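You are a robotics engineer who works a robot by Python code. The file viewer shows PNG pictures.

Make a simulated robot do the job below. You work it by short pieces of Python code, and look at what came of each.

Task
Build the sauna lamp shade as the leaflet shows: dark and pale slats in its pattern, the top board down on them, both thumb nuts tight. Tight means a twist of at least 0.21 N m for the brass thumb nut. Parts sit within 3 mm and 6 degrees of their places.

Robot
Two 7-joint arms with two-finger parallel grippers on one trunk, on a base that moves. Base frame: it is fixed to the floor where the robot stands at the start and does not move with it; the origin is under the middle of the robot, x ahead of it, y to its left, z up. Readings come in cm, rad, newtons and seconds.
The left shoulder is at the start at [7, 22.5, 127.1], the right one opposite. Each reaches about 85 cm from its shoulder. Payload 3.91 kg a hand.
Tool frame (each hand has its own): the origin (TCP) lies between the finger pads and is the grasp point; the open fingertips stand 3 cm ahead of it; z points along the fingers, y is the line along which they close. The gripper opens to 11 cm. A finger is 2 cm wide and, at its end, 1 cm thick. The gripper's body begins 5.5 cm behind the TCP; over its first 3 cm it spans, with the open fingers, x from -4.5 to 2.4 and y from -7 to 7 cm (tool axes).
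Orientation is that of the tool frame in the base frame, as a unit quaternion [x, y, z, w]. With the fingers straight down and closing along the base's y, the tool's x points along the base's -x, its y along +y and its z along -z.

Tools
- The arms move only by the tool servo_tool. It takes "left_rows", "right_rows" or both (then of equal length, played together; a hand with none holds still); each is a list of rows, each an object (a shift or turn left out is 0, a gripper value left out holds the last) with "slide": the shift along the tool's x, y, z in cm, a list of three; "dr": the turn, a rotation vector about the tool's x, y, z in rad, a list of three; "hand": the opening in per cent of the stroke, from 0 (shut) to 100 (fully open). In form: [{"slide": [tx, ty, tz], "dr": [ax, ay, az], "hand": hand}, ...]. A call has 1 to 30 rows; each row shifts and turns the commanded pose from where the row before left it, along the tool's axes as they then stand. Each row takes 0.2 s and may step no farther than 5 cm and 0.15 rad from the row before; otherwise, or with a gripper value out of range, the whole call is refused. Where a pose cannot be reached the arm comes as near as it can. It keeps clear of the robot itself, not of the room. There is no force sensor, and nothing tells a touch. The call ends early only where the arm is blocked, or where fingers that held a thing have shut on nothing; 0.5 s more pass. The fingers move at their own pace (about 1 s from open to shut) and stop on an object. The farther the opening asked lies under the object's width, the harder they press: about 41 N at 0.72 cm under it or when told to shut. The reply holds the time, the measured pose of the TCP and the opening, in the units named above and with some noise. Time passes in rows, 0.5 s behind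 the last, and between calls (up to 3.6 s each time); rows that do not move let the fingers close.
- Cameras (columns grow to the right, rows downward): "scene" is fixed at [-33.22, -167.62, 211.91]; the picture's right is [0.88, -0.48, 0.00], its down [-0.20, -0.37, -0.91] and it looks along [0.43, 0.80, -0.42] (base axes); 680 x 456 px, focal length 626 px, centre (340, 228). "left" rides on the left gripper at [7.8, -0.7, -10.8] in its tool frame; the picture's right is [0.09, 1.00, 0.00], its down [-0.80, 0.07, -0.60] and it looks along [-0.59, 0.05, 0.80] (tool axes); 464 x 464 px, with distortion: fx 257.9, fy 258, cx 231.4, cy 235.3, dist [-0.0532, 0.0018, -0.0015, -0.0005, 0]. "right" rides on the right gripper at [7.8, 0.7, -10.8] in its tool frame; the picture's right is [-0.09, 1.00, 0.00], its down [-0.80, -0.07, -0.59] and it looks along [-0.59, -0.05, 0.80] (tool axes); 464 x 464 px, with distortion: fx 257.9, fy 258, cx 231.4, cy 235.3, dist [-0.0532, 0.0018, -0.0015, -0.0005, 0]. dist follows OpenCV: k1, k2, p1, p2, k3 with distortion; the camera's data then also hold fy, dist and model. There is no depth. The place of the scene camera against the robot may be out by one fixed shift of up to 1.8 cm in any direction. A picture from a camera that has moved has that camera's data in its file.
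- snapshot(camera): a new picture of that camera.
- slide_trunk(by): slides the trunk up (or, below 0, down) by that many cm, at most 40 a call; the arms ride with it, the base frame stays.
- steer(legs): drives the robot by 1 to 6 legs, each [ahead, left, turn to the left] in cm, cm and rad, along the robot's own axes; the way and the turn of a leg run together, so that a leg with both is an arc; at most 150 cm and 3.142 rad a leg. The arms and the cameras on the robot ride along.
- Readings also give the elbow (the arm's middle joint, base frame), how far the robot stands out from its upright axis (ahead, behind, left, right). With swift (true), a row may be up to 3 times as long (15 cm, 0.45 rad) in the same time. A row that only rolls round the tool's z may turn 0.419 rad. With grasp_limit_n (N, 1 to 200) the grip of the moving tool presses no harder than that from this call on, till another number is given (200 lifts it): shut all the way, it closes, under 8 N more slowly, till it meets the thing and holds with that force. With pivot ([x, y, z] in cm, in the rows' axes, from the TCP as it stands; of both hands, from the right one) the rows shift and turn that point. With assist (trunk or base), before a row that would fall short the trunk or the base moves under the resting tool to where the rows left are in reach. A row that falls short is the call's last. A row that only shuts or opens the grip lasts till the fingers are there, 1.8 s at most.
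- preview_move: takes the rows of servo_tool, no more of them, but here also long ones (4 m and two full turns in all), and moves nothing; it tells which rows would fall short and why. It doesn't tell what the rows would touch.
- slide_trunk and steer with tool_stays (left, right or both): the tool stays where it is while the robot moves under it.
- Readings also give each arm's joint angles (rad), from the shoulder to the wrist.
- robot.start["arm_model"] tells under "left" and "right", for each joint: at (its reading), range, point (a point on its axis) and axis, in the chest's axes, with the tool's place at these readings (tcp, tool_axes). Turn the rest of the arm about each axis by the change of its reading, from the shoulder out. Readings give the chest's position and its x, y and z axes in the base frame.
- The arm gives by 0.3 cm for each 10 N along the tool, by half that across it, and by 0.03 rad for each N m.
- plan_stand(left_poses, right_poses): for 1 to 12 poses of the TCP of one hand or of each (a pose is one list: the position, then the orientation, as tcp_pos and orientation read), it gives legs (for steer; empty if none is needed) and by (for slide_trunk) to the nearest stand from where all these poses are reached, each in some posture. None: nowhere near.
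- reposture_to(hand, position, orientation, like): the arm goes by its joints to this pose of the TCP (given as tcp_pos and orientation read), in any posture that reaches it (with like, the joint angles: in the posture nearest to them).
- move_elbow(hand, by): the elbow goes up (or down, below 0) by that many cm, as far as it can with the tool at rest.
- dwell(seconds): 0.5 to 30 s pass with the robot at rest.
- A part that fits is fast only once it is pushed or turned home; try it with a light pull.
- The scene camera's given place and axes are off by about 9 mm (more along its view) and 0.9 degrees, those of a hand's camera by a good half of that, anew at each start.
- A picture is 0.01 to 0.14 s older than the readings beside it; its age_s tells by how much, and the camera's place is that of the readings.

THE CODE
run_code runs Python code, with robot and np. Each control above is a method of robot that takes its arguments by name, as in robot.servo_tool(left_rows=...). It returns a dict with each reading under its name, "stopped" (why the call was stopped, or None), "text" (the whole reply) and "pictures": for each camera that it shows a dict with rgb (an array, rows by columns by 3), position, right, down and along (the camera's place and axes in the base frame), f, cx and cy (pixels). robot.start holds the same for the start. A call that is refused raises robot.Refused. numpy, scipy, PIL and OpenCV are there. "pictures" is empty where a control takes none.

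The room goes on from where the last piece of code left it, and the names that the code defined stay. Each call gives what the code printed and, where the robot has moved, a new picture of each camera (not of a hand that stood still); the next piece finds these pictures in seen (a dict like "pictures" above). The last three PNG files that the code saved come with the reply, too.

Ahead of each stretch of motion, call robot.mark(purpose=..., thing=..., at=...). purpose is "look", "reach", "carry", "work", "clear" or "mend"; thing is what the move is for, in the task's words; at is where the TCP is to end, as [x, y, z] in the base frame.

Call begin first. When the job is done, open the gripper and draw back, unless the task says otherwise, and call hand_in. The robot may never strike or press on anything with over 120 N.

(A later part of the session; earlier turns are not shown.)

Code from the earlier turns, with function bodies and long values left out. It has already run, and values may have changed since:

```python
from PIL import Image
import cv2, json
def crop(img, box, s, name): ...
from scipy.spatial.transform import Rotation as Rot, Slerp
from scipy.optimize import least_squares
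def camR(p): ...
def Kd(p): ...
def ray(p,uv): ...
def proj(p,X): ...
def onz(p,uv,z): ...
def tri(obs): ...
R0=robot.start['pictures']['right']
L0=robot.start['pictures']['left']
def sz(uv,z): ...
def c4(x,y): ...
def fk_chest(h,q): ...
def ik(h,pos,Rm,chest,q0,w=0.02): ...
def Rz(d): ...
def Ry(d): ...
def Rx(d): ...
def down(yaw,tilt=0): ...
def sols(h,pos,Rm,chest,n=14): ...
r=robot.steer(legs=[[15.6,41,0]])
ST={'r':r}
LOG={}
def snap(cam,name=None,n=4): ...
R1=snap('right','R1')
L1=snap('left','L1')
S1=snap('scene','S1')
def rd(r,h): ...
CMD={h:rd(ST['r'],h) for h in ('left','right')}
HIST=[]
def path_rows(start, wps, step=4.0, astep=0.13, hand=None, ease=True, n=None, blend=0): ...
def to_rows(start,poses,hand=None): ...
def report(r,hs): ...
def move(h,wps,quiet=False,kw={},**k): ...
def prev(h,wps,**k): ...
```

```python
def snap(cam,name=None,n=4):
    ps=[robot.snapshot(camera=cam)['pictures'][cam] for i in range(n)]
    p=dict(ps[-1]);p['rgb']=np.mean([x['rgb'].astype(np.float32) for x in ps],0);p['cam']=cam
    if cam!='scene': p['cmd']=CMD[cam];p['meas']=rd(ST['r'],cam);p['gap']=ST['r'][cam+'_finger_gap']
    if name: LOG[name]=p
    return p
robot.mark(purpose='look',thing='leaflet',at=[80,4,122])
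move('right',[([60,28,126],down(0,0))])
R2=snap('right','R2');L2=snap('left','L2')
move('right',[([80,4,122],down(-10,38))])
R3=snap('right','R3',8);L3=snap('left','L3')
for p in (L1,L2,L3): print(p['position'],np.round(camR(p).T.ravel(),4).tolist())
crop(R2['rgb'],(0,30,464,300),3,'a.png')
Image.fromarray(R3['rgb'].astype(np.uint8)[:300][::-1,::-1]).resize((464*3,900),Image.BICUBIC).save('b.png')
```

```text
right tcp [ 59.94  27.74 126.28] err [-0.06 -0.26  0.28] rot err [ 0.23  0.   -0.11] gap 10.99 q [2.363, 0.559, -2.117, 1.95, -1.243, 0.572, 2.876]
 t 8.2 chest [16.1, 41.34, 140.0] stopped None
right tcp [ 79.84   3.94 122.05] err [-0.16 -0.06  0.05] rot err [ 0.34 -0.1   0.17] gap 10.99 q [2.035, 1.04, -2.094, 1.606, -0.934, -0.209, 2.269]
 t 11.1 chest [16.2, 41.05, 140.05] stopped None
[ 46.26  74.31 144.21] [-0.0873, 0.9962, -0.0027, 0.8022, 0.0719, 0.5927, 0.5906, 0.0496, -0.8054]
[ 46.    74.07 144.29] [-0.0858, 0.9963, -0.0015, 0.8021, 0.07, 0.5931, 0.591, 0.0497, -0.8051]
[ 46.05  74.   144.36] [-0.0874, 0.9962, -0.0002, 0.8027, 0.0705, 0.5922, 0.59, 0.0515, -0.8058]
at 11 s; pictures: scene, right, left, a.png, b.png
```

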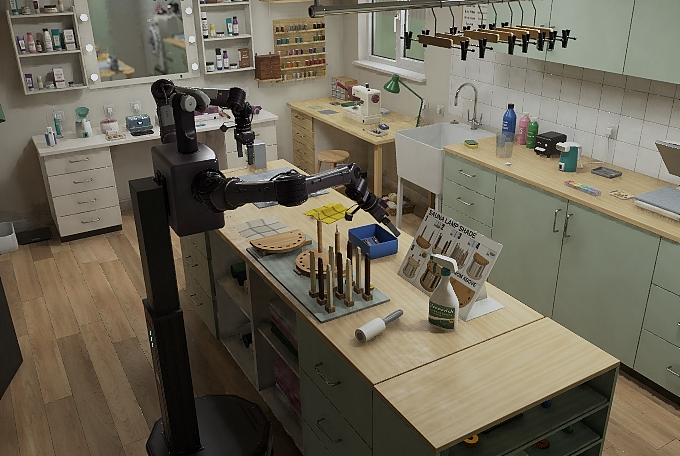

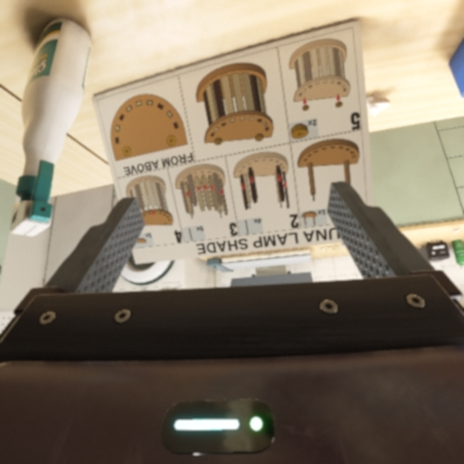

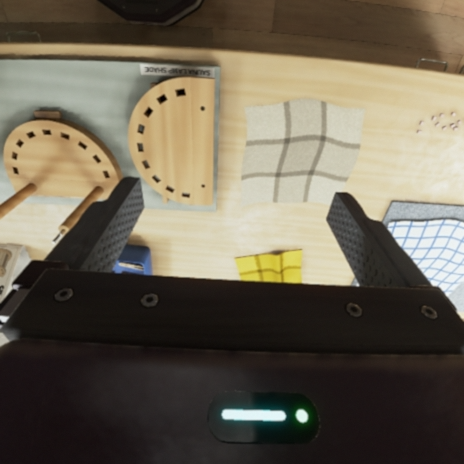

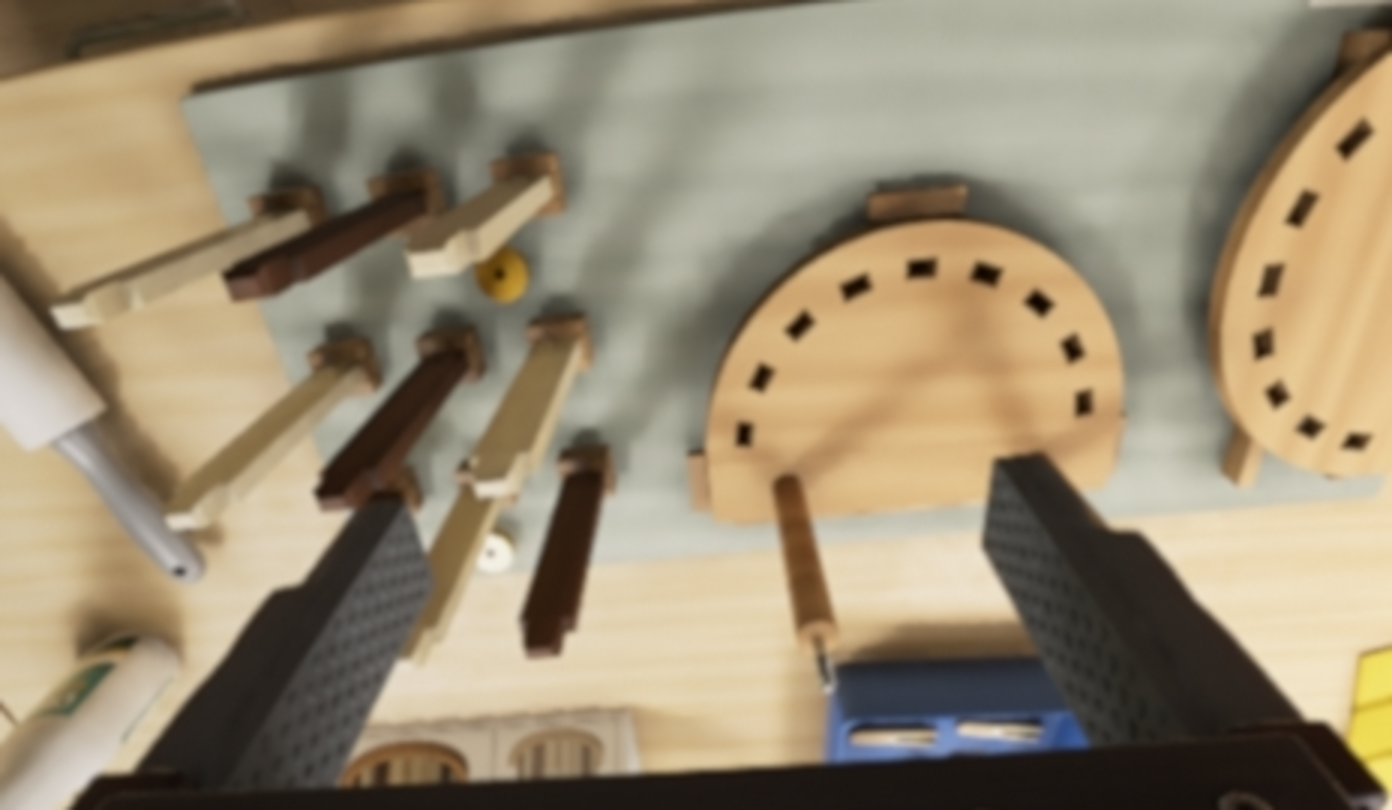

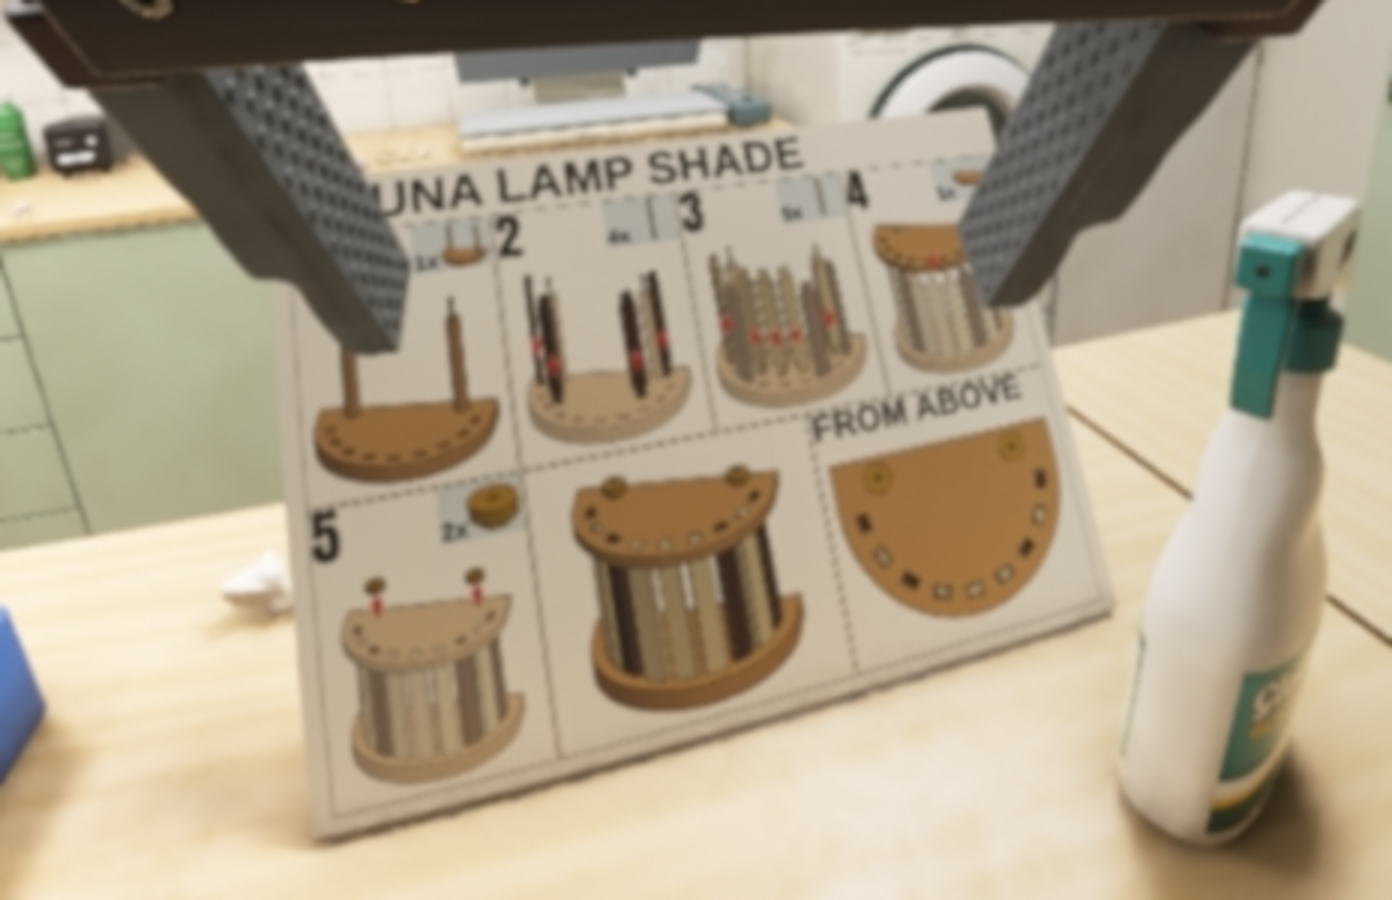

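```python
im=R3['rgb'].astype(np.uint8)[:300][::-1,::-1]
crop(im,(180,115,370,245),7,'a.png')
crop(im,(95,50,350,170),6,'b.png')
```

```text
at 11 s; pictures: a.png, b.png
```

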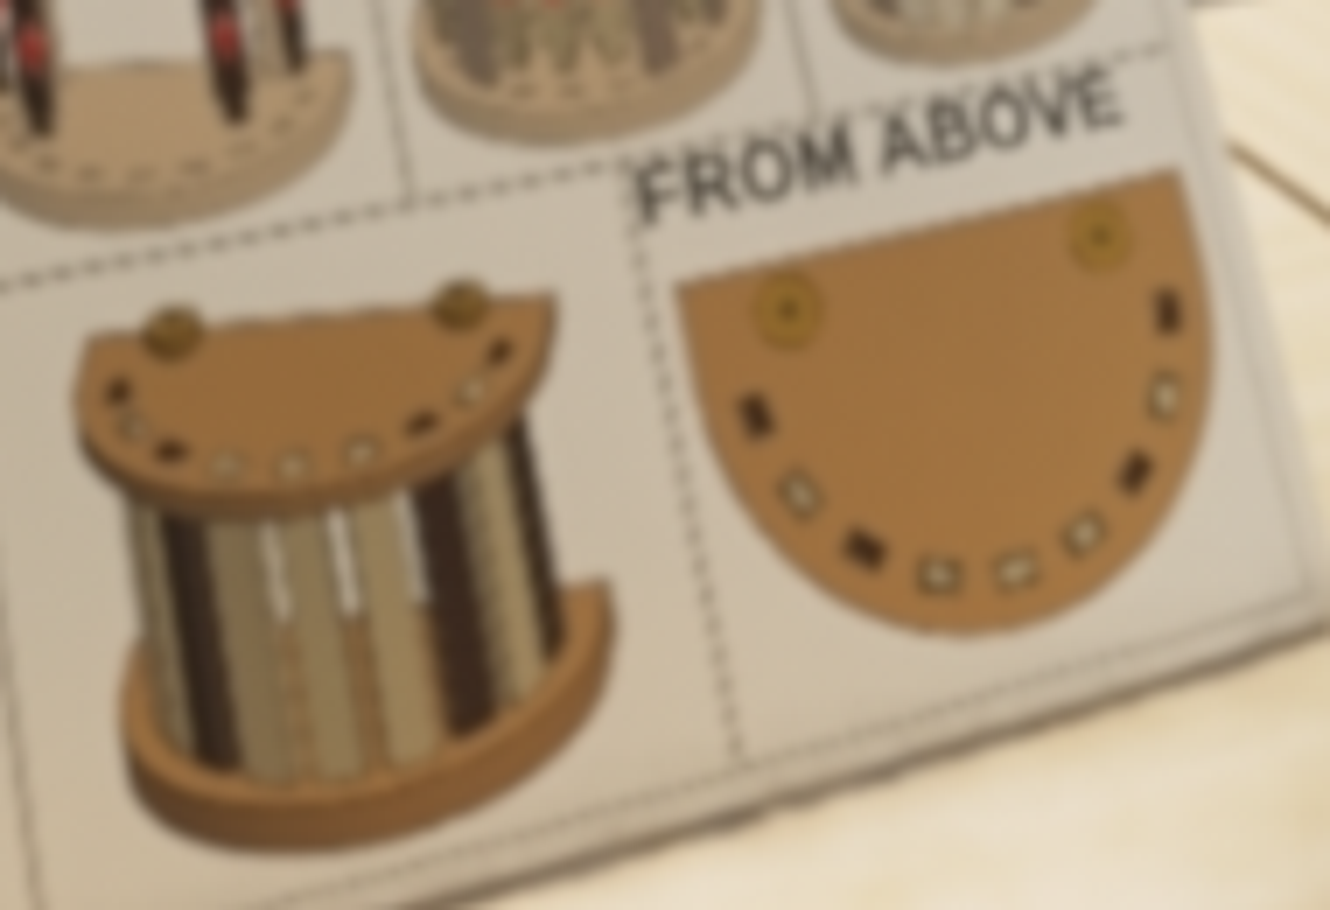

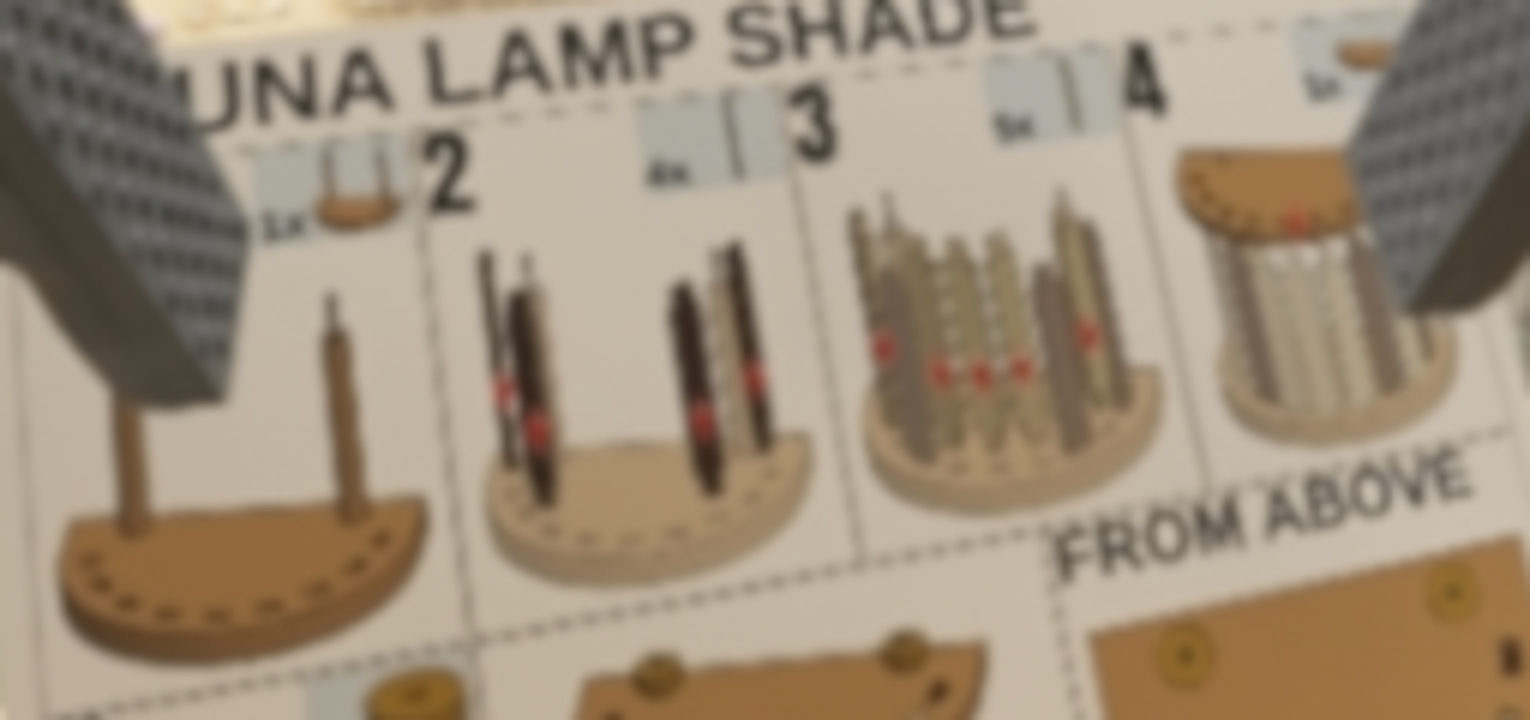

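```python
from PIL import ImageDraw
def ortho(M):
    U,_,V=np.linalg.svd(M);return U@V
NOM={}
for h,ps in (('right',[(R0,rd(robot.start,'right')),(R2,R2['meas']),(R3,R3['meas'])]),('left',[(L0,rd(robot.start,'left')),(L2,L2['meas']),(L3,L3['meas'])])):
    for pp,(p,R) in ps: print(h,R.T@(pp['position']-p),np.round((R.T@camR(pp)).T.ravel(),4).tolist())
def mountR(s): return ortho(np.array([[-0.089*s,0.996,0],[-0.801,-0.0715*s,-0.5945],[-0.592,-0.053*s,0.804]]).T)
NOM={'right':(np.array([7.8,0.7,-10.8]),mountR(1)),'left':(np.array([7.8,-0.7,-10.8]),mountR(-1))}
def view(p,box,s,name,pts=(),lines=(),gain=1.0,gamma=1.0,grid=0):
    x0,y0,x1,y1=box
    a=(np.clip((np.asarray(p['rgb'],float)/255*gain),0,1)**gamma*255).astype(np.uint8)
    im=Image.fromarray(a).crop(box).resize((int((x1-x0)*s),int((y1-y0)*s)),Image.BICUBIC);d=ImageDraw.Draw(im)
    T=lambda uv:((uv[0]+.5-x0)*s,(uv[1]+.5-y0)*s)
    if grid:
        for u in range((x0//grid+1)*grid,x1,grid): d.line([T((u,y0)),T((u,y0+8/s))],fill=(0,255,255));d.text(T((u,y0+8/s)),str(u),fill=(0,255,255))
        for v in range((y0//grid+1)*grid,y1,grid): d.line([T((x0,v)),T((x0+8/s,v))],fill=(0,255,255));d.text(T((x0+8/s,v)),str(v),fill=(0,255,255))
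    for uv in pts:
        x,y=T(uv);d.line([x-4,y,x+4,y],fill=(255,0,0));d.line([x,y-4,x,y+4],fill=(255,0,0))
    for l in lines: d.line([T(u) for u in l],fill=(0,255,0))
    if name: im.save(name)
    return im
def toolcam(p,m):
    q=dict(p);q['position']=m[0];q['right'],q['down'],q['along']=m[1].T;return q
def fingerlines(c,gap):
    L=[]
    for s in (-1,1):
        y=s*gap/2
        L.append(proj(c,[[1,y,-3],[1,y,3],[-1,y,3],[-1,y,-3]]));L.append(proj(c,[[1,y,3],[1,y+s,3]]))
    return L
view(R3,(60,160,400,300),4,'a.png',lines=fingerlines(toolcam(R3,NOM['right']),11),gamma=0.7,grid=20)
view(L3,(60,160,400,300),4,'b.png',lines=fingerlines(toolcam(L3,NOM['left']),11),gamma=0.7,grid=20)
```

```text
right [  7.638   0.88  -10.875] [-0.0891, 0.9961, 0.0007, -0.8025, -0.0713, -0.5925, -0.59, -0.0533, 0.8056]
right [  7.942   0.798 -10.857] [-0.086, 0.9963, -0.0034, -0.799, -0.071, -0.5971, -0.595, -0.0486, 0.8021]
right [  7.832   0.752 -10.832] [-0.0887, 0.996, 0.0035, -0.7998, -0.0692, -0.5961, -0.5936, -0.0557, 0.8029]
left [  7.761  -0.743 -10.732] [0.089, 0.996, -0.004, -0.8004, 0.0691, -0.5954, -0.5927, 0.0562, 0.8035]
left [  7.992  -0.863 -10.801] [0.0858, 0.9963, -0.0023, -0.8009, 0.0676, -0.595, -0.5926, 0.0529, 0.8037]
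left [  7.972  -0.822 -10.842] [0.0874, 0.9962, -0.0016, -0.8015, 0.0693, -0.5939, -0.5916, 0.0531, 0.8045]
at 11 s; pictures: a.png, b.png
```

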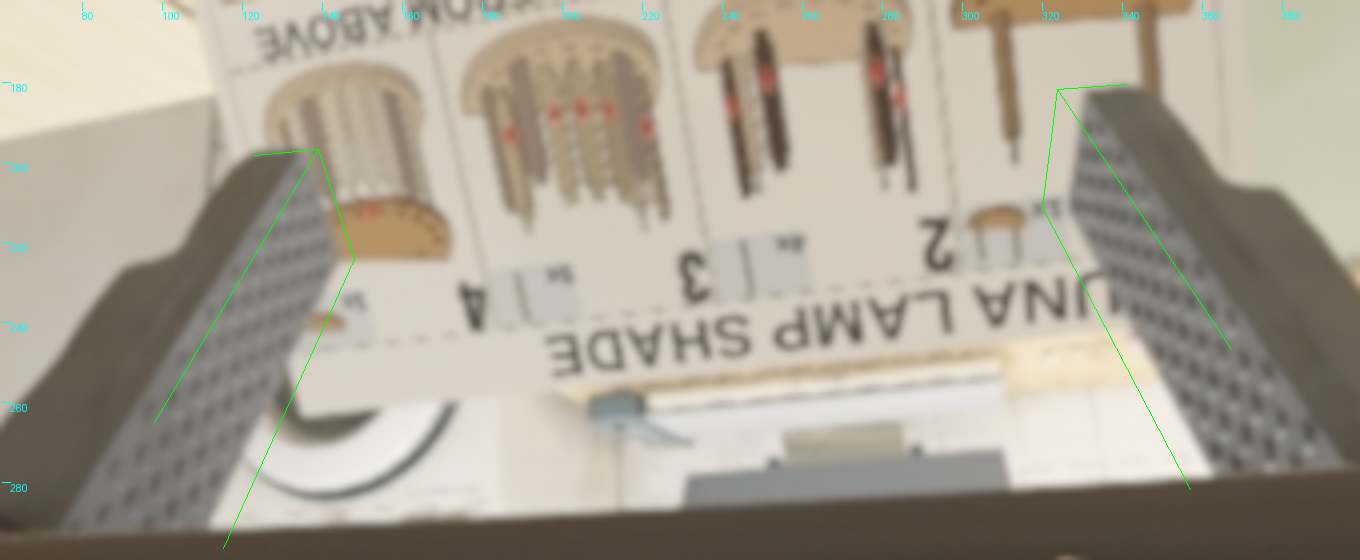

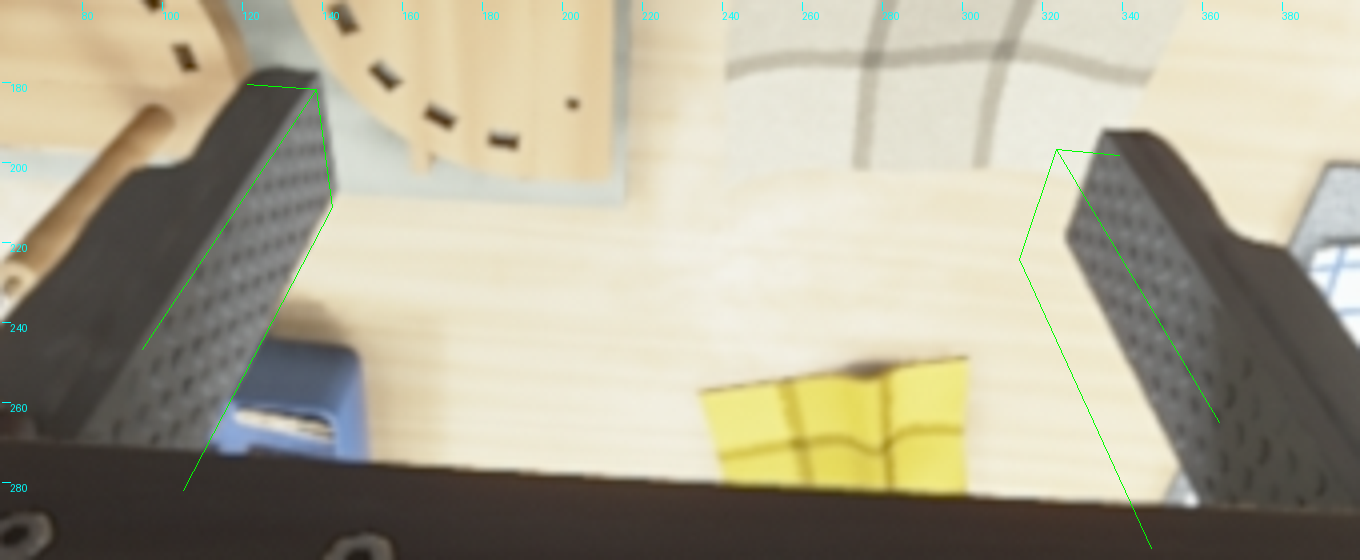

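```python
from scipy import ndimage as ndi
LOG['R0']=dict(R0,cam='right',meas=rd(robot.start,'right'));LOG['L0']=dict(L0,cam='left',meas=rd(robot.start,'left'))
LOG['R1']['meas']=(np.array([53.25,40.62,140.72]),Rot.from_quat([0,1,-0.002,-0.002]).as_matrix())
LOG['L1']['meas']=(np.array([54.06,75.06,133.48]),Rot.from_quat([0,1,-0.003,-0.001]).as_matrix())
def blob(p,uv,rad=8,ch=0,minc=0.35):
    g=np.asarray(p['rgb'],float)[...,ch];u,v=int(round(uv[0])),int(round(uv[1]))
    if u-rad<0 or v-rad<0 or u+rad>=464 or v+rad>=464: return None
    w=g[v-rad:v+rad+1,u-rad:u+rad+1];bg=np.percentile(w,70)
    yy,xx=np.mgrid[-rad:rad+1,-rad:rad+1]
    near=np.where(xx**2+yy**2<=(rad*.55)**2,w,999);i=np.unravel_index(near.argmin(),w.shape);mn=w[i]
    if mn>bg*(1-minc): return None
    thr=bg-(bg-mn)*0.42
    lab,_=ndi.label(w<thr);m=lab==lab[i]
    if m[0].any() or m[-1].any() or m[:,0].any() or m[:,-1].any(): return None
    m=ndi.binary_dilation(m,iterations=2)
    wt=np.clip(((bg-w)/(bg-mn)-0.15)/0.55,0,1)*m
    return np.array([u+(wt*xx).sum()/wt.sum(),v+(wt*yy).sum()/wt.sum()]),wt.sum()
OBS={}
def addb(img,name,uv,rad=8):
    b=blob(LOG[img],uv,rad)
    if b is None: print('no',img,name);return
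    OBS[(img,name)]=b[0]
# B0 = right end (low y) ... B8 = left end
for i,uv in enumerate([(744,434),(762,377),(799,324),(856,286),(921,267),(986,273),(1039,302),(1072,348),(1084,403)]): addb('R2','B%d'%i,(uv[0]/3,30+uv[1]/3),9)
for i,uv in enumerate([(697,526),(707,472),(737,424),(786,387),(846,369),(908,375),(965,401),(1007,443),(1028,495)]): addb('R1','B%d'%i,(20+uv[0]/4,50+uv[1]/4),6)
for im in ('L1','L2','L3'):
    for i,uv in enumerate([(73,602),(68,527),(93,465),(149,422),(228,410),(320,429),(407,476),(478,544),(526,621)]): addb(im,'B%d'%i,(uv[0]/5,50+uv[1]/5),8)
    for i,uv in enumerate([(925,725),(845,695),(775,644),(724,572),(696,486),(698,394),(735,309),(803,244),(896,211)]): addb(im,'T%d'%i,(uv[0]/5,50+uv[1]/5),8)
    addb(im,'TH0',(1010/5,50+680/5),5);addb(im,'TH1',(1006/5,50+291/5),5)
for i,uv in zip(range(1,8),[(622,355),(657,328),(704,310),(758,305),(811,314),(853,336),(879,366)]): addb('L0','B%d'%i,(uv[0]/3,150+uv[1]/3),8)
for i,uv in zip(range(3,7),[(917,378),(1002,360),(1075,366),(1127,393)]): addb('R0','B%d'%i,(232+uv[0]/5,150+uv[1]/5),6)
for i,uv in zip(range(2,9),[(1217,486),(1191,437),(1185,377),(1201,311),(1240,247),(1297,193),(1367,161)]): addb('R1','T%d'%i,(20+uv[0]/4,50+uv[1]/4),7)
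addb('R1','TH0',(20+1383/4,50+489/4),5);addb('R1','TH1',(20+1435/4,50+207/4),5)
for i,uv in zip(range(0,7),[(1356,441),(1310,427),(1277,395),(1263,345),(1271,280),(1302,208),(1353,138)]): addb('R2','T%d'%i,(uv[0]/3,30+uv[1]/3),9)
addb('R2','N0',(502/3,30+274/3),4);addb('R1','N0',(20+455/4,50+374/4),3)
PT={}
for n in sorted({k[1] for k in OBS}):
    o=[(LOG[k[0]],v) for k,v in OBS.items() if k[1]==n]
    if len(o)>1: PT[n],e=tri(o);print(n,PT[n],e)
view(R3,(20,280,444,340),3.5,'a.png',gamma=0.5,grid=20)
a=view(R2,(100,185,160,240),12,None,gamma=0.8,grid=10);b=view(R3,(310,170,370,225),12,None,gamma=0.8,grid=10)
def hcat(ims,name):
    W=sum(i.width for i in ims);H=max(i.height for i in ims);o=Image.new('RGB',(W,H));x=0
    for i in ims:o.paste(i,(x,0));x+=i.width
    if name:o.save(name)
    return o
def vcat(ims,name):
    W=max(i.width for i in ims);H=sum(i.height for i in ims);o=Image.new('RGB',(W,H));y=0
    for i in ims:o.paste(i,(0,y));y+=i.height
    if name:o.save(name)
    return o
hcat([view(R3,(100,185,160,240),12,None,gamma=0.8,grid=10),b],'b.png')
hcat([view(L0,(100,165,160,220),12,None,gamma=0.8,grid=10),view(L3,(310,180,370,235),12,None,gamma=0.8,grid=10)],'c.png')
```

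```text
no R2 N0
no R1 N0
B0 [70.32  30.031 94.083] [0.42, 0.54, 0.21, 0.4, 0.37]
B1 [67.009 31.15  93.963] [0.46, 0.58, 0.1, 0.35, 0.29, 0.42]
B2 [64.278 33.339 94.033] [0.45, 0.6, 0.11, 0.35, 0.28, 0.43]
B3 [62.51  36.332 94.276] [0.39, 0.55, 0.23, 0.43, 0.4, 0.59, 0.69]
B4 [61.827 39.752 94.298] [0.4, 0.55, 0.25, 0.43, 0.42, 0.59, 0.72]
B5 [62.384 43.158 94.304] [0.4, 0.59, 0.25, 0.44, 0.42, 0.65, 0.76]
B6 [63.979 46.199 94.33 ] [0.48, 0.6, 0.27, 0.47, 0.46, 0.67, 0.77]
B7 [66.542 48.488 94.123] [0.65, 0.79, 0.19, 0.41, 0.38, 0.54]
B8 [69.83  49.787 94.364] [0.56, 0.75, 0.31, 0.51, 0.49]
T0 [72.571 66.453 95.431] [0.18, 0.37, 0.37, 0.91]
T1 [71.424 63.136 95.468] [0.19, 0.36, 0.36, 0.89]
T2 [69.516 60.445 95.524] [0.36, 0.54, 0.53, 0.78, 0.65]
T3 [66.547 58.664 95.517] [0.33, 0.52, 0.52, 0.77, 0.59]
T4 [63.186 58.009 95.571] [0.31, 0.5, 0.51, 0.76, 0.56]
T5 [59.741 58.523 95.615] [0.29, 0.48, 0.49, 0.71, 0.54]
T6 [56.721 60.146 95.682] [0.29, 0.49, 0.49, 0.73, 0.54]
T7 [54.256 62.736 95.921] [0.17, 0.35, 0.37, 0.88]
T8 [52.994 65.927 95.996] [0.17, 0.36, 0.38, 0.89]
TH0 [70.16  70.079 95.457] [0.25, 0.43, 0.43, 1.11]
TH1 [55.2   69.658 96.051] [0.18, 0.36, 0.39, 0.94]
at 11 s; pictures: a.png, b.png, c.png
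```

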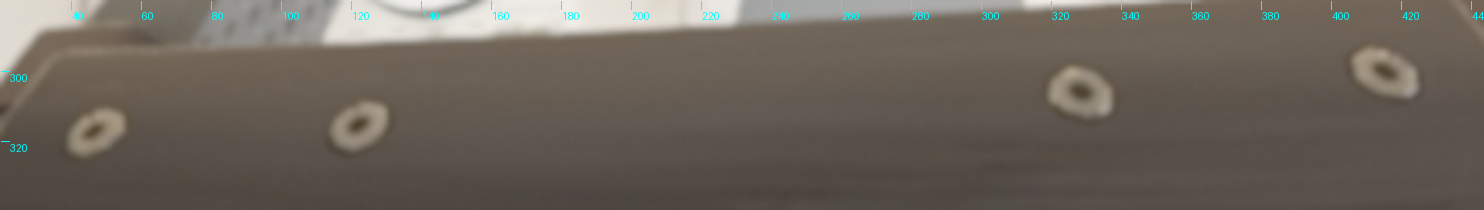

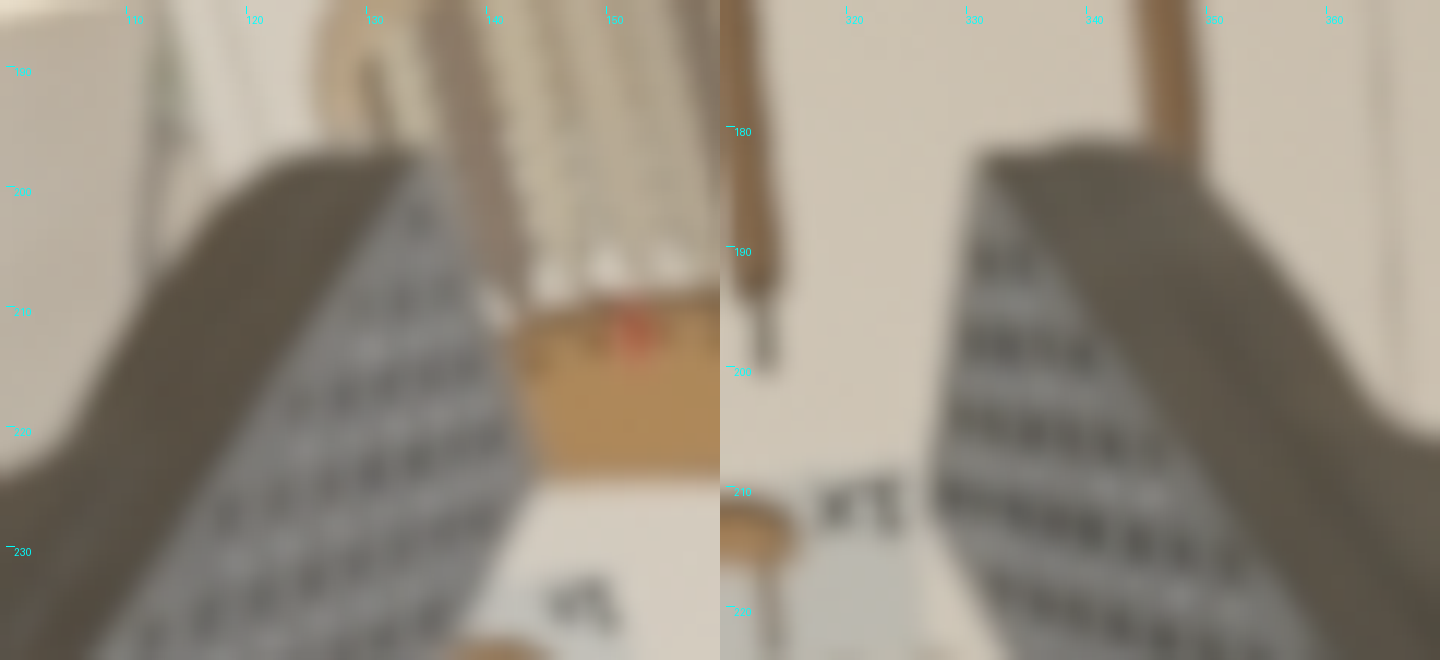

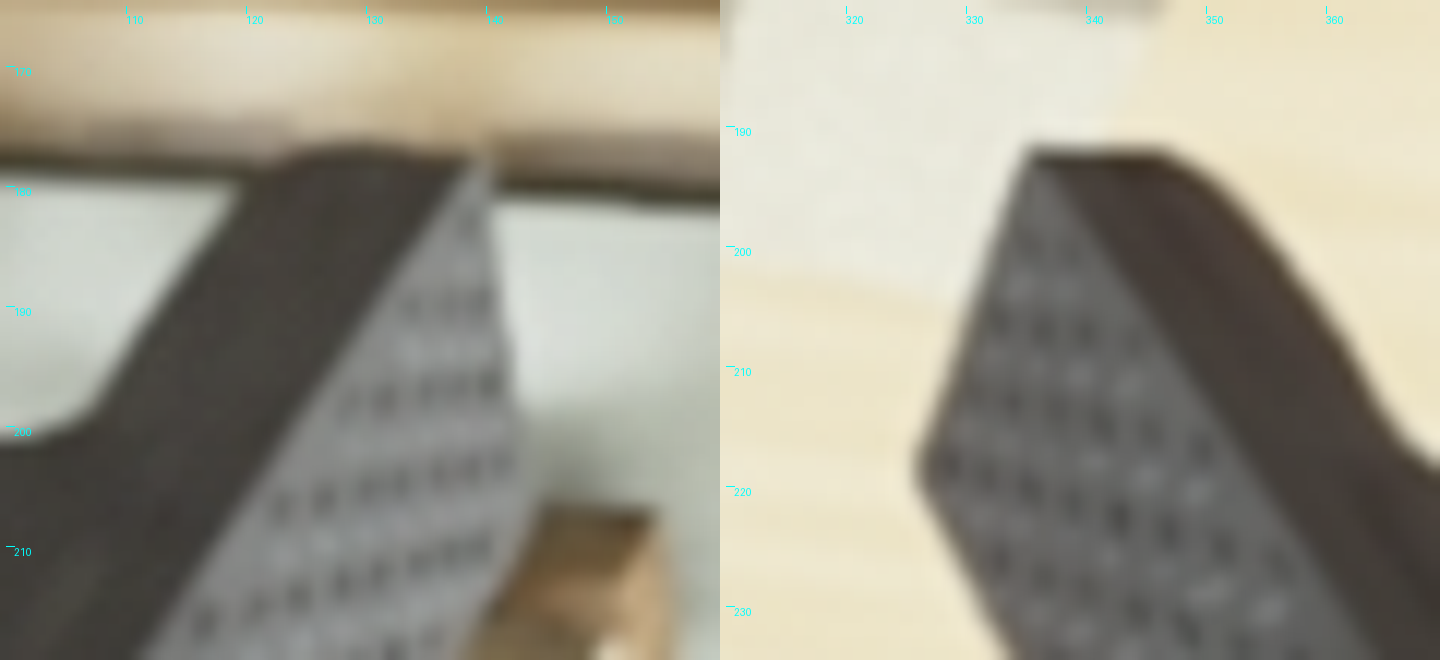

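```python
def darkspot(p,uv,r=2.6):
    g=ndi.gaussian_filter(np.asarray(p['rgb'],float).mean(2),0.7);c=np.array(uv,float)
    L=ndi.gaussian_laplace(g,r/1.6)
    u,v=int(round(c[0])),int(round(c[1]));w=L[v-2:v+3,u-2:u+3];i=np.unravel_index(w.argmax(),w.shape);v+=i[0]-2;u+=i[1]-2
    du=0.5*(L[v,u-1]-L[v,u+1])/(L[v,u-1]-2*L[v,u]+L[v,u+1]);dv=0.5*(L[v-1,u]-L[v+1,u])/(L[v-1,u]-2*L[v,u]+L[v+1,u])
    return np.array([u+du,v+dv])
SCR={'right':[darkspot(R3,u) for u in [(46.8,317.3),(122.2,315.5),(328.3,305.8),(415.3,300)]],'left':[darkspot(L3,u) for u in [(63,294),(149,300),(353,309),(429,312)]]}
print(SCR)
OBS[('R2','N0')]=darkspot(R2,(502/3-.5,30+274/3-.5),1.8);OBS[('R1','N0')]=darkspot(R1,(20+455/4-.5,50+374/4-.5),1.6)
FIN={'right':np.array([(135.3,196.7),(144.2,224.2),(330.8,181.8),(327.0,211.5)]),'left':np.array([(139.8,177.0),(144.0,206.8),(335.0,191.6),(325.6,219.2)])}
KK,DD=Kd(R3)
def pj(Xc):
    x=Xc[:,0]/Xc[:,2];y=Xc[:,1]/Xc[:,2];r2=x*x+y*y;k=1+DD[0]*r2+DD[1]*r2*r2
    return np.stack([KK[0,0]*(x*k+2*DD[2]*x*y+DD[3]*(r2+2*x*x))+KK[0,2],KK[1,1]*(y*k+DD[2]*(r2+2*y*y)+2*DD[3]*x*y)+KK[1,2]],1)
rv=lambda v:Rot.from_rotvec(v).as_matrix()
def toolpose(p):
    # TCP pose of a picture: from the camera's data and the TCP reading
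    t,Rm=NOM[p['cam']];R=ortho(camR(p))@Rm.T;P=p['position']-R@t
    return 0.6*P+0.4*p['meas'][0],ortho(0.75*R+0.25*p['meas'][1])
MNT=dict(NOM);POSE={}
def BA(extra=None,verbose=True,sp=0.05,sr=0.0012):
    imgs=sorted({k[0] for k in OBS});names=sorted({k[1] for k in OBS if sum(1 for j in OBS if j[1]==k[1])>1})
    for n in names:
        if n not in PT: PT[n]=tri([(LOG[k[0]],v) for k,v in OBS.items() if k[1]==n])[0]
    tp={i:toolpose(LOG[i]) for i in imgs};ni={n:j for j,n in enumerate(names)}
    ob={i:([ni[k[1]] for k in OBS if k[0]==i and k[1] in ni],np.array([v for k,v in OBS.items() if k[0]==i and k[1] in ni])) for i in imgs}
    g0=np.array([1.0,11.0,2.5,2.4,2.2,-6,4.0,-6.])
    x0=np.r_[np.zeros(12),g0,np.zeros(6*len(imgs)),np.array([PT[n] for n in names]).ravel()]
    def un(x):
        M={h:(NOM[h][0]+x[6*j:6*j+3],rv(x[6*j+3:6*j+6])@NOM[h][1]) for j,h in enumerate(('right','left'))}
        d=x[20:20+6*len(imgs)].reshape(-1,6);dR=Rot.from_rotvec(d[:,3:]).as_matrix()
        return M,x[12:20],d,{i:(tp[i][0]+d[j,:3],dR[j]@tp[i][1]) for j,i in enumerate(imgs)},x[20+6*len(imgs):].reshape(-1,3)
    def f(x,det=False):
        M,g,d,Pz,X=un(x);res={}
        for i in imgs:
            if not len(ob[i][0]): continue
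            t,Rm=M[LOG[i]['cam']];P,R=Pz[i]
            res[i]=(pj(((X[ob[i][0]]-P)@R-t)@Rm)-ob[i][1]).ravel()/0.25
        F=np.array([[g[0],-g[1]/2,g[2]],[-g[0],-g[1]/2,g[2]],[g[0],g[1]/2,g[2]],[-g[0],g[1]/2,g[2]]])
        Sx=np.array([[g[3],-g[6],g[7]],[g[3],-g[4],g[5]],[g[3],g[4],g[5]],[g[3],g[6],g[7]]])
        for h in M:
            t,Rm=M[h];res['f'+h]=(pj((F-t)@Rm)-FIN[h]).ravel()/0.4;res['s'+h]=(pj((Sx-t)@Rm)-np.array(SCR[h])).ravel()/0.4
        res['pm']=x[:12]/np.tile([.3,.3,.3,.006,.006,.006],2)
        res['pg']=(g-g0)/np.array([.15,.15,1,1,2,2,2,2])
        res['pp']=(d/np.array([sp]*3+[sr]*3)).ravel()
        for c in 'BT':
            z=X[[j for n,j in ni.items() if n[0]==c],2];res['z'+c]=(z-z.mean())/0.02
        if extra: res['x']=extra({n:X[j] for n,j in ni.items()})
        return res if det else np.concatenate(list(res.values()))
    s=least_squares(f,x0,loss='soft_l1',f_scale=2.0,x_scale='jac',max_nfev=40)
    M,g,d,Pz,X=un(s.x);MNT.update(M);POSE.update(Pz)
    for n,j in ni.items(): PT[n]=X[j]
    sd=np.sqrt(np.diag(np.linalg.inv(s.jac.T@s.jac)))
    if verbose:
        print({k:round(float(np.sqrt(np.mean(v**2))),2) for k,v in f(s.x,True).items()})
        for j,h in enumerate(('right','left')): print(h,s.x[6*j:6*j+3],np.degrees(s.x[6*j+3:6*j+6]),'sd',sd[6*j:6*j+3],np.degrees(sd[6*j+3:6*j+6]))
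        print('g',g);print('pt sd',sd[20+6*len(imgs):].reshape(-1,3)[4])
    return s
s=BA()
for n in PT: print(n,PT[n])
```

```text
{'right': [array([ 46.501, 316.835]), array([122.137, 315.181]), array([328.442, 305.551]), array([415.258, 299.791])], 'left': [array([ 62.724, 293.718]), array([149.508, 299.109]), array([353.816, 309.102]), array([428.446, 310.889])]}
{'L0': 0.29, 'L1': 0.2, 'L2': 0.21, 'L3': 0.19, 'R0': 0.14, 'R1': 0.29, 'R2': 0.3, 'fright': 0.62, 'sright': 0.21, 'fleft': 0.36, 'sleft': 0.45, 'pm': 1.11, 'pg': 0.37, 'pp': 0.37, 'zB': 0.18, 'zT': 0.1}
right [-0.453 -0.01   0.035] [ 0.489  0.437 -0.182] sd [0.103 0.02  0.206] [0.056 0.132 0.06 ]
left [-0.492 -0.268 -0.001] [-0.056 -0.574  0.51 ] sd [0.103 0.026 0.206] [0.057 0.134 0.062]
g [ 0.955 11.106  2.451  2.233  2.539 -6.822  4.628 -6.82 ]
pt sd [0.133 0.05  0.224]
B0 [70.728 29.592 94.208]
B1 [67.449 30.729 94.208]
B2 [64.754 32.906 94.212]
B3 [62.965 35.854 94.215]
B4 [62.298 39.279 94.212]
B5 [62.866 42.685 94.209]
B6 [64.481 45.72  94.215]
B7 [67.103 48.003 94.218]
B8 [70.389 49.28  94.218]
T0 [73.427 65.972 95.281]
T1 [72.27  62.652 95.288]
T2 [70.143 59.96  95.287]
T3 [67.155 58.185 95.283]
T4 [63.794 57.537 95.284]
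T5 [60.349 58.063 95.282]
T6 [57.33  59.703 95.281]
T7 [55.029 62.305 95.284]
T8 [53.779 65.539 95.282]
TH0 [70.976 69.637 95.284]
TH1 [56.044 69.31  95.285]
N0 [60.889 17.052 93.348]
at 11 s; pictures: none, as the robot has not moved
```

```python
def cal(name):
    p=LOG[name] if isinstance(name,str) else name
    P,R=POSE[name] if isinstance(name,str) and name in POSE else toolpose(p)
    t,Rm=MNT[p['cam']];q=toolcam(p,(P+R@t,R@Rm));q['tool']=(P,R);return q
c0,c1,c2,l0,l1=[cal(n) for n in ('R0','R1','R2','L0','L1')]
u2=lambda x,y:(x/3-.5,30+y/3-.5);u1=lambda x,y:(20+x/4-.5,50+y/4-.5);u0=lambda x,y:(232+x/5-.5,150+y/5-.5);ul=lambda x,y:(x/5-.5,50+y/5-.5)
print(tri([(c2,u2(432,265)),(c1,u1(343,402))]))
print(tri([(c2,u2(497,488)),(c1,u1(412,580))]))
print(tri([(c2,u2(78,315)),(c1,u1(62,437)),(c0,u0(305,590))]))
print(tri([(c2,u2(190,520)),(c1,u1(152,605))]))
print('dark',tri([(c2,u2(252,288)),(c1,u1(202,418)),(c0,u0(512,572))]),tri([(c2,u2(343,497)),(c1,u1(283,585))]))
print('stud0',tri([(c2,u2(830,683)),(c1,u1(712,755))]),'post0',tri([(c2,u2(818,634)),(c1,u1(720,713))]))
print('stud1',tri([(l1,ul(260,958)),(c1,u1(1029,732))]),'post1',tri([(l1,ul(310,895)),(c1,u1(1020,688))]))
def circ(pre):
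    X=np.array([PT[pre+str(i)] for i in range(9)])
    f=lambda x:(x[:2]+x[2]*np.stack([np.cos(x[3]-x[4]*(np.arange(9)-4)),np.sin(x[3]-x[4]*(np.arange(9)-4))],1)-X[:,:2]).ravel()
    c=(X[0,:2]+X[8,:2])/2;d=X[4,:2]-c
    s=least_squares(f,[*c,10,np.arctan2(d[1],d[0])%(2*np.pi),0.35]);print(pre,s.x[:3],np.degrees(s.x[3:]),'z',X[:,2].mean().round(3),'res',np.abs(s.fun).max().round(3));return s.x
circ('B');circ('T')
view(c2,(110,70,230,260),7,'a.png',gamma=0.7,grid=10)
```

```text
(array([ 57.158,  19.273, 110.158]), [0.0, 0.0])
(array([ 65.22 ,  19.603, 110.339]), [0.0, 0.0])
(array([ 57.312,   6.603, 110.396]), [0.04, 0.03, 0.0])
(array([ 63.773,   9.665, 113.809]), [0.02, 0.02])
dark (array([ 57.283,  12.894, 110.069]), [0.04, 0.07, 0.11]) (array([ 64.965,  13.551, 110.416]), [0.06, 0.06])
stud0 (array([ 74.273,  32.113, 112.563]), [0.05, 0.05]) post0 (array([ 74.364,  32.063, 108.981]), [0.0, 0.0])
stud1 (array([ 74.122,  46.987, 112.494]), [0.05, 0.05]) post1 (array([ 73.885,  46.98 , 109.21 ]), [0.01, 0.01])
B [72.292 39.461  9.992] [181.092  19.978] z 94.213 res 0.034
T [63.563 67.496  9.978] [271.204  19.965] z 95.284 res 0.028
at 11 s; pictures: a.png
```

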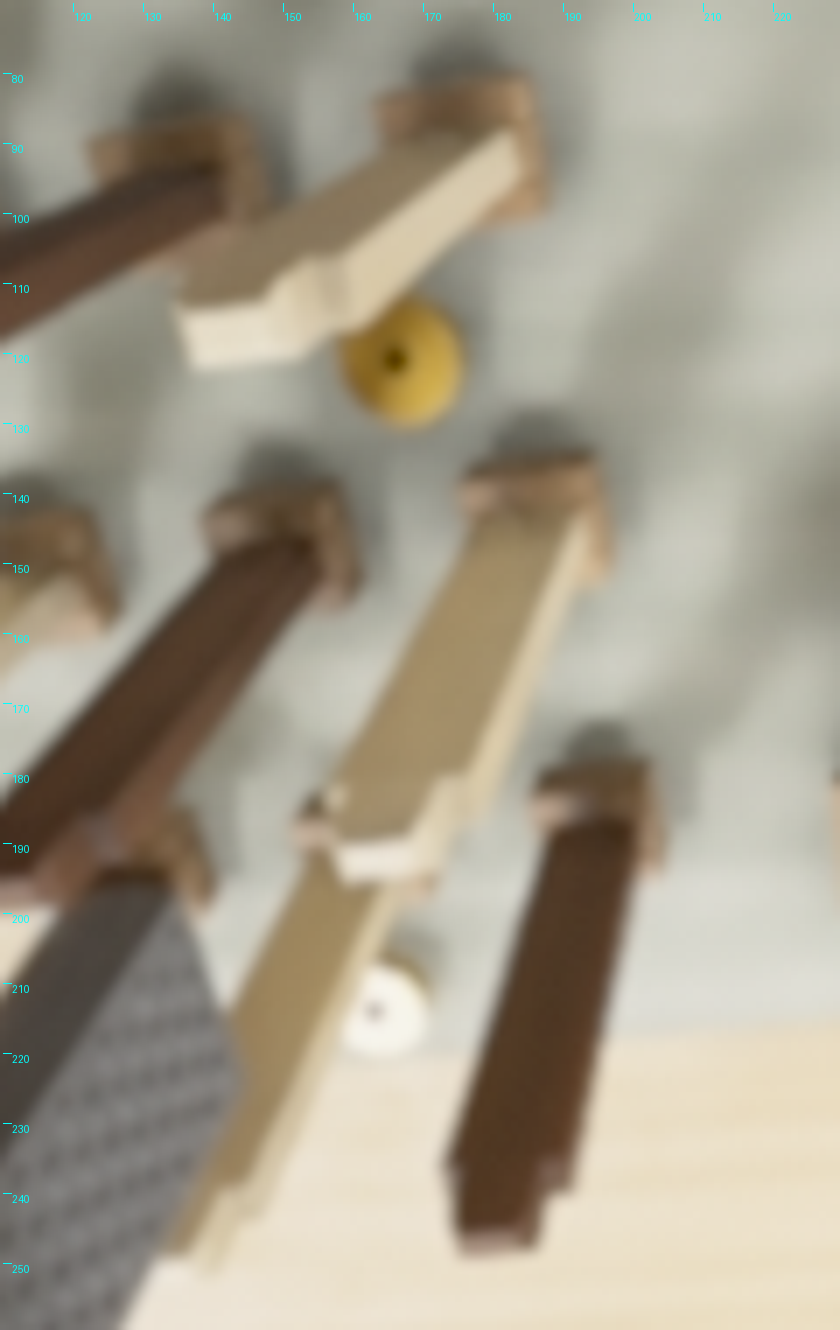

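```python
S3=snap('scene','S3',10)
view(S3,(240,222,320,266),16,'a.png',gamma=0.6,grid=10)
view(l0,(350,170,464,260),10,'b.png',gamma=0.9,grid=10)
def orthov(c,box,z,s=20,name=None,gamma=1,pts=(),lines=(),grid=2):
    # top view, x up, y to the left
    x0,x1,y0,y1=box;xs=np.arange(x1,x0,-1/s);ys=np.arange(y1,y0,-1/s)
    X,Y=np.meshgrid(xs,ys,indexing='ij');P=np.stack([X.ravel(),Y.ravel(),np.full(X.size,z)],1)
    uv=pj((P-c['position'])@camR(c)).astype(np.float32).reshape(X.shape+(2,))
    a=cv2.remap(np.asarray(c['rgb'],np.float32),uv[...,0],uv[...,1],cv2.INTER_CUBIC)
    im=Image.fromarray((np.clip(a/255,0,1)**gamma*255).astype(np.uint8));d=ImageDraw.Draw(im)
    T=lambda p:((y1-p[1])*s,(x1-p[0])*s)
    for x in range(int(np.ceil(x0/grid))*grid,int(x1)+1,grid): d.line([0,(x1-x)*s,8,(x1-x)*s],fill=(0,0,255));d.text((10,(x1-x)*s-5),str(x),fill=(0,0,255))
    for y in range(int(np.ceil(y0/grid))*grid,int(y1)+1,grid): d.line([(y1-y)*s,0,(y1-y)*s,8],fill=(0,0,255));d.text(((y1-y)*s-5,10),str(y),fill=(0,0,255))
    for p in pts:
        x,y=T(p);d.line([x-4,y,x+4,y],fill=(255,0,0));d.line([x,y-4,x,y+4],fill=(255,0,0))
    for l in lines: d.line([T(u) for u in l],fill=(0,255,0))
    if name: im.save(name)
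    return im
hcat([orthov(l1,(44,82,52,76),95.28,26),orthov(c1,(44,82,52,76),95.28,26)],'c.png')
ul0=lambda x,y:(x/3-.5,150+y/3-.5)
print('mat corner NL',tri([(l1,ul(1095,83)),(c1,u1(1474,62)),(l0,ul0(1314,147))]))
print('mat corner NR',tri([(c2,u2(182,100)),(c1,u1(157,212)),(l0,ul0(133,82)),(c0,u0(110,143))]))
```

```text
mat corner NL (array([49.869, 71.901, 91.163]), [0.11, 0.14, 0.03])
mat corner NR (array([51.169,  2.205, 91.167]), [0.14, 0.2, 0.13, 0.05])
at 11 s; pictures: a.png, b.png, c.png
```

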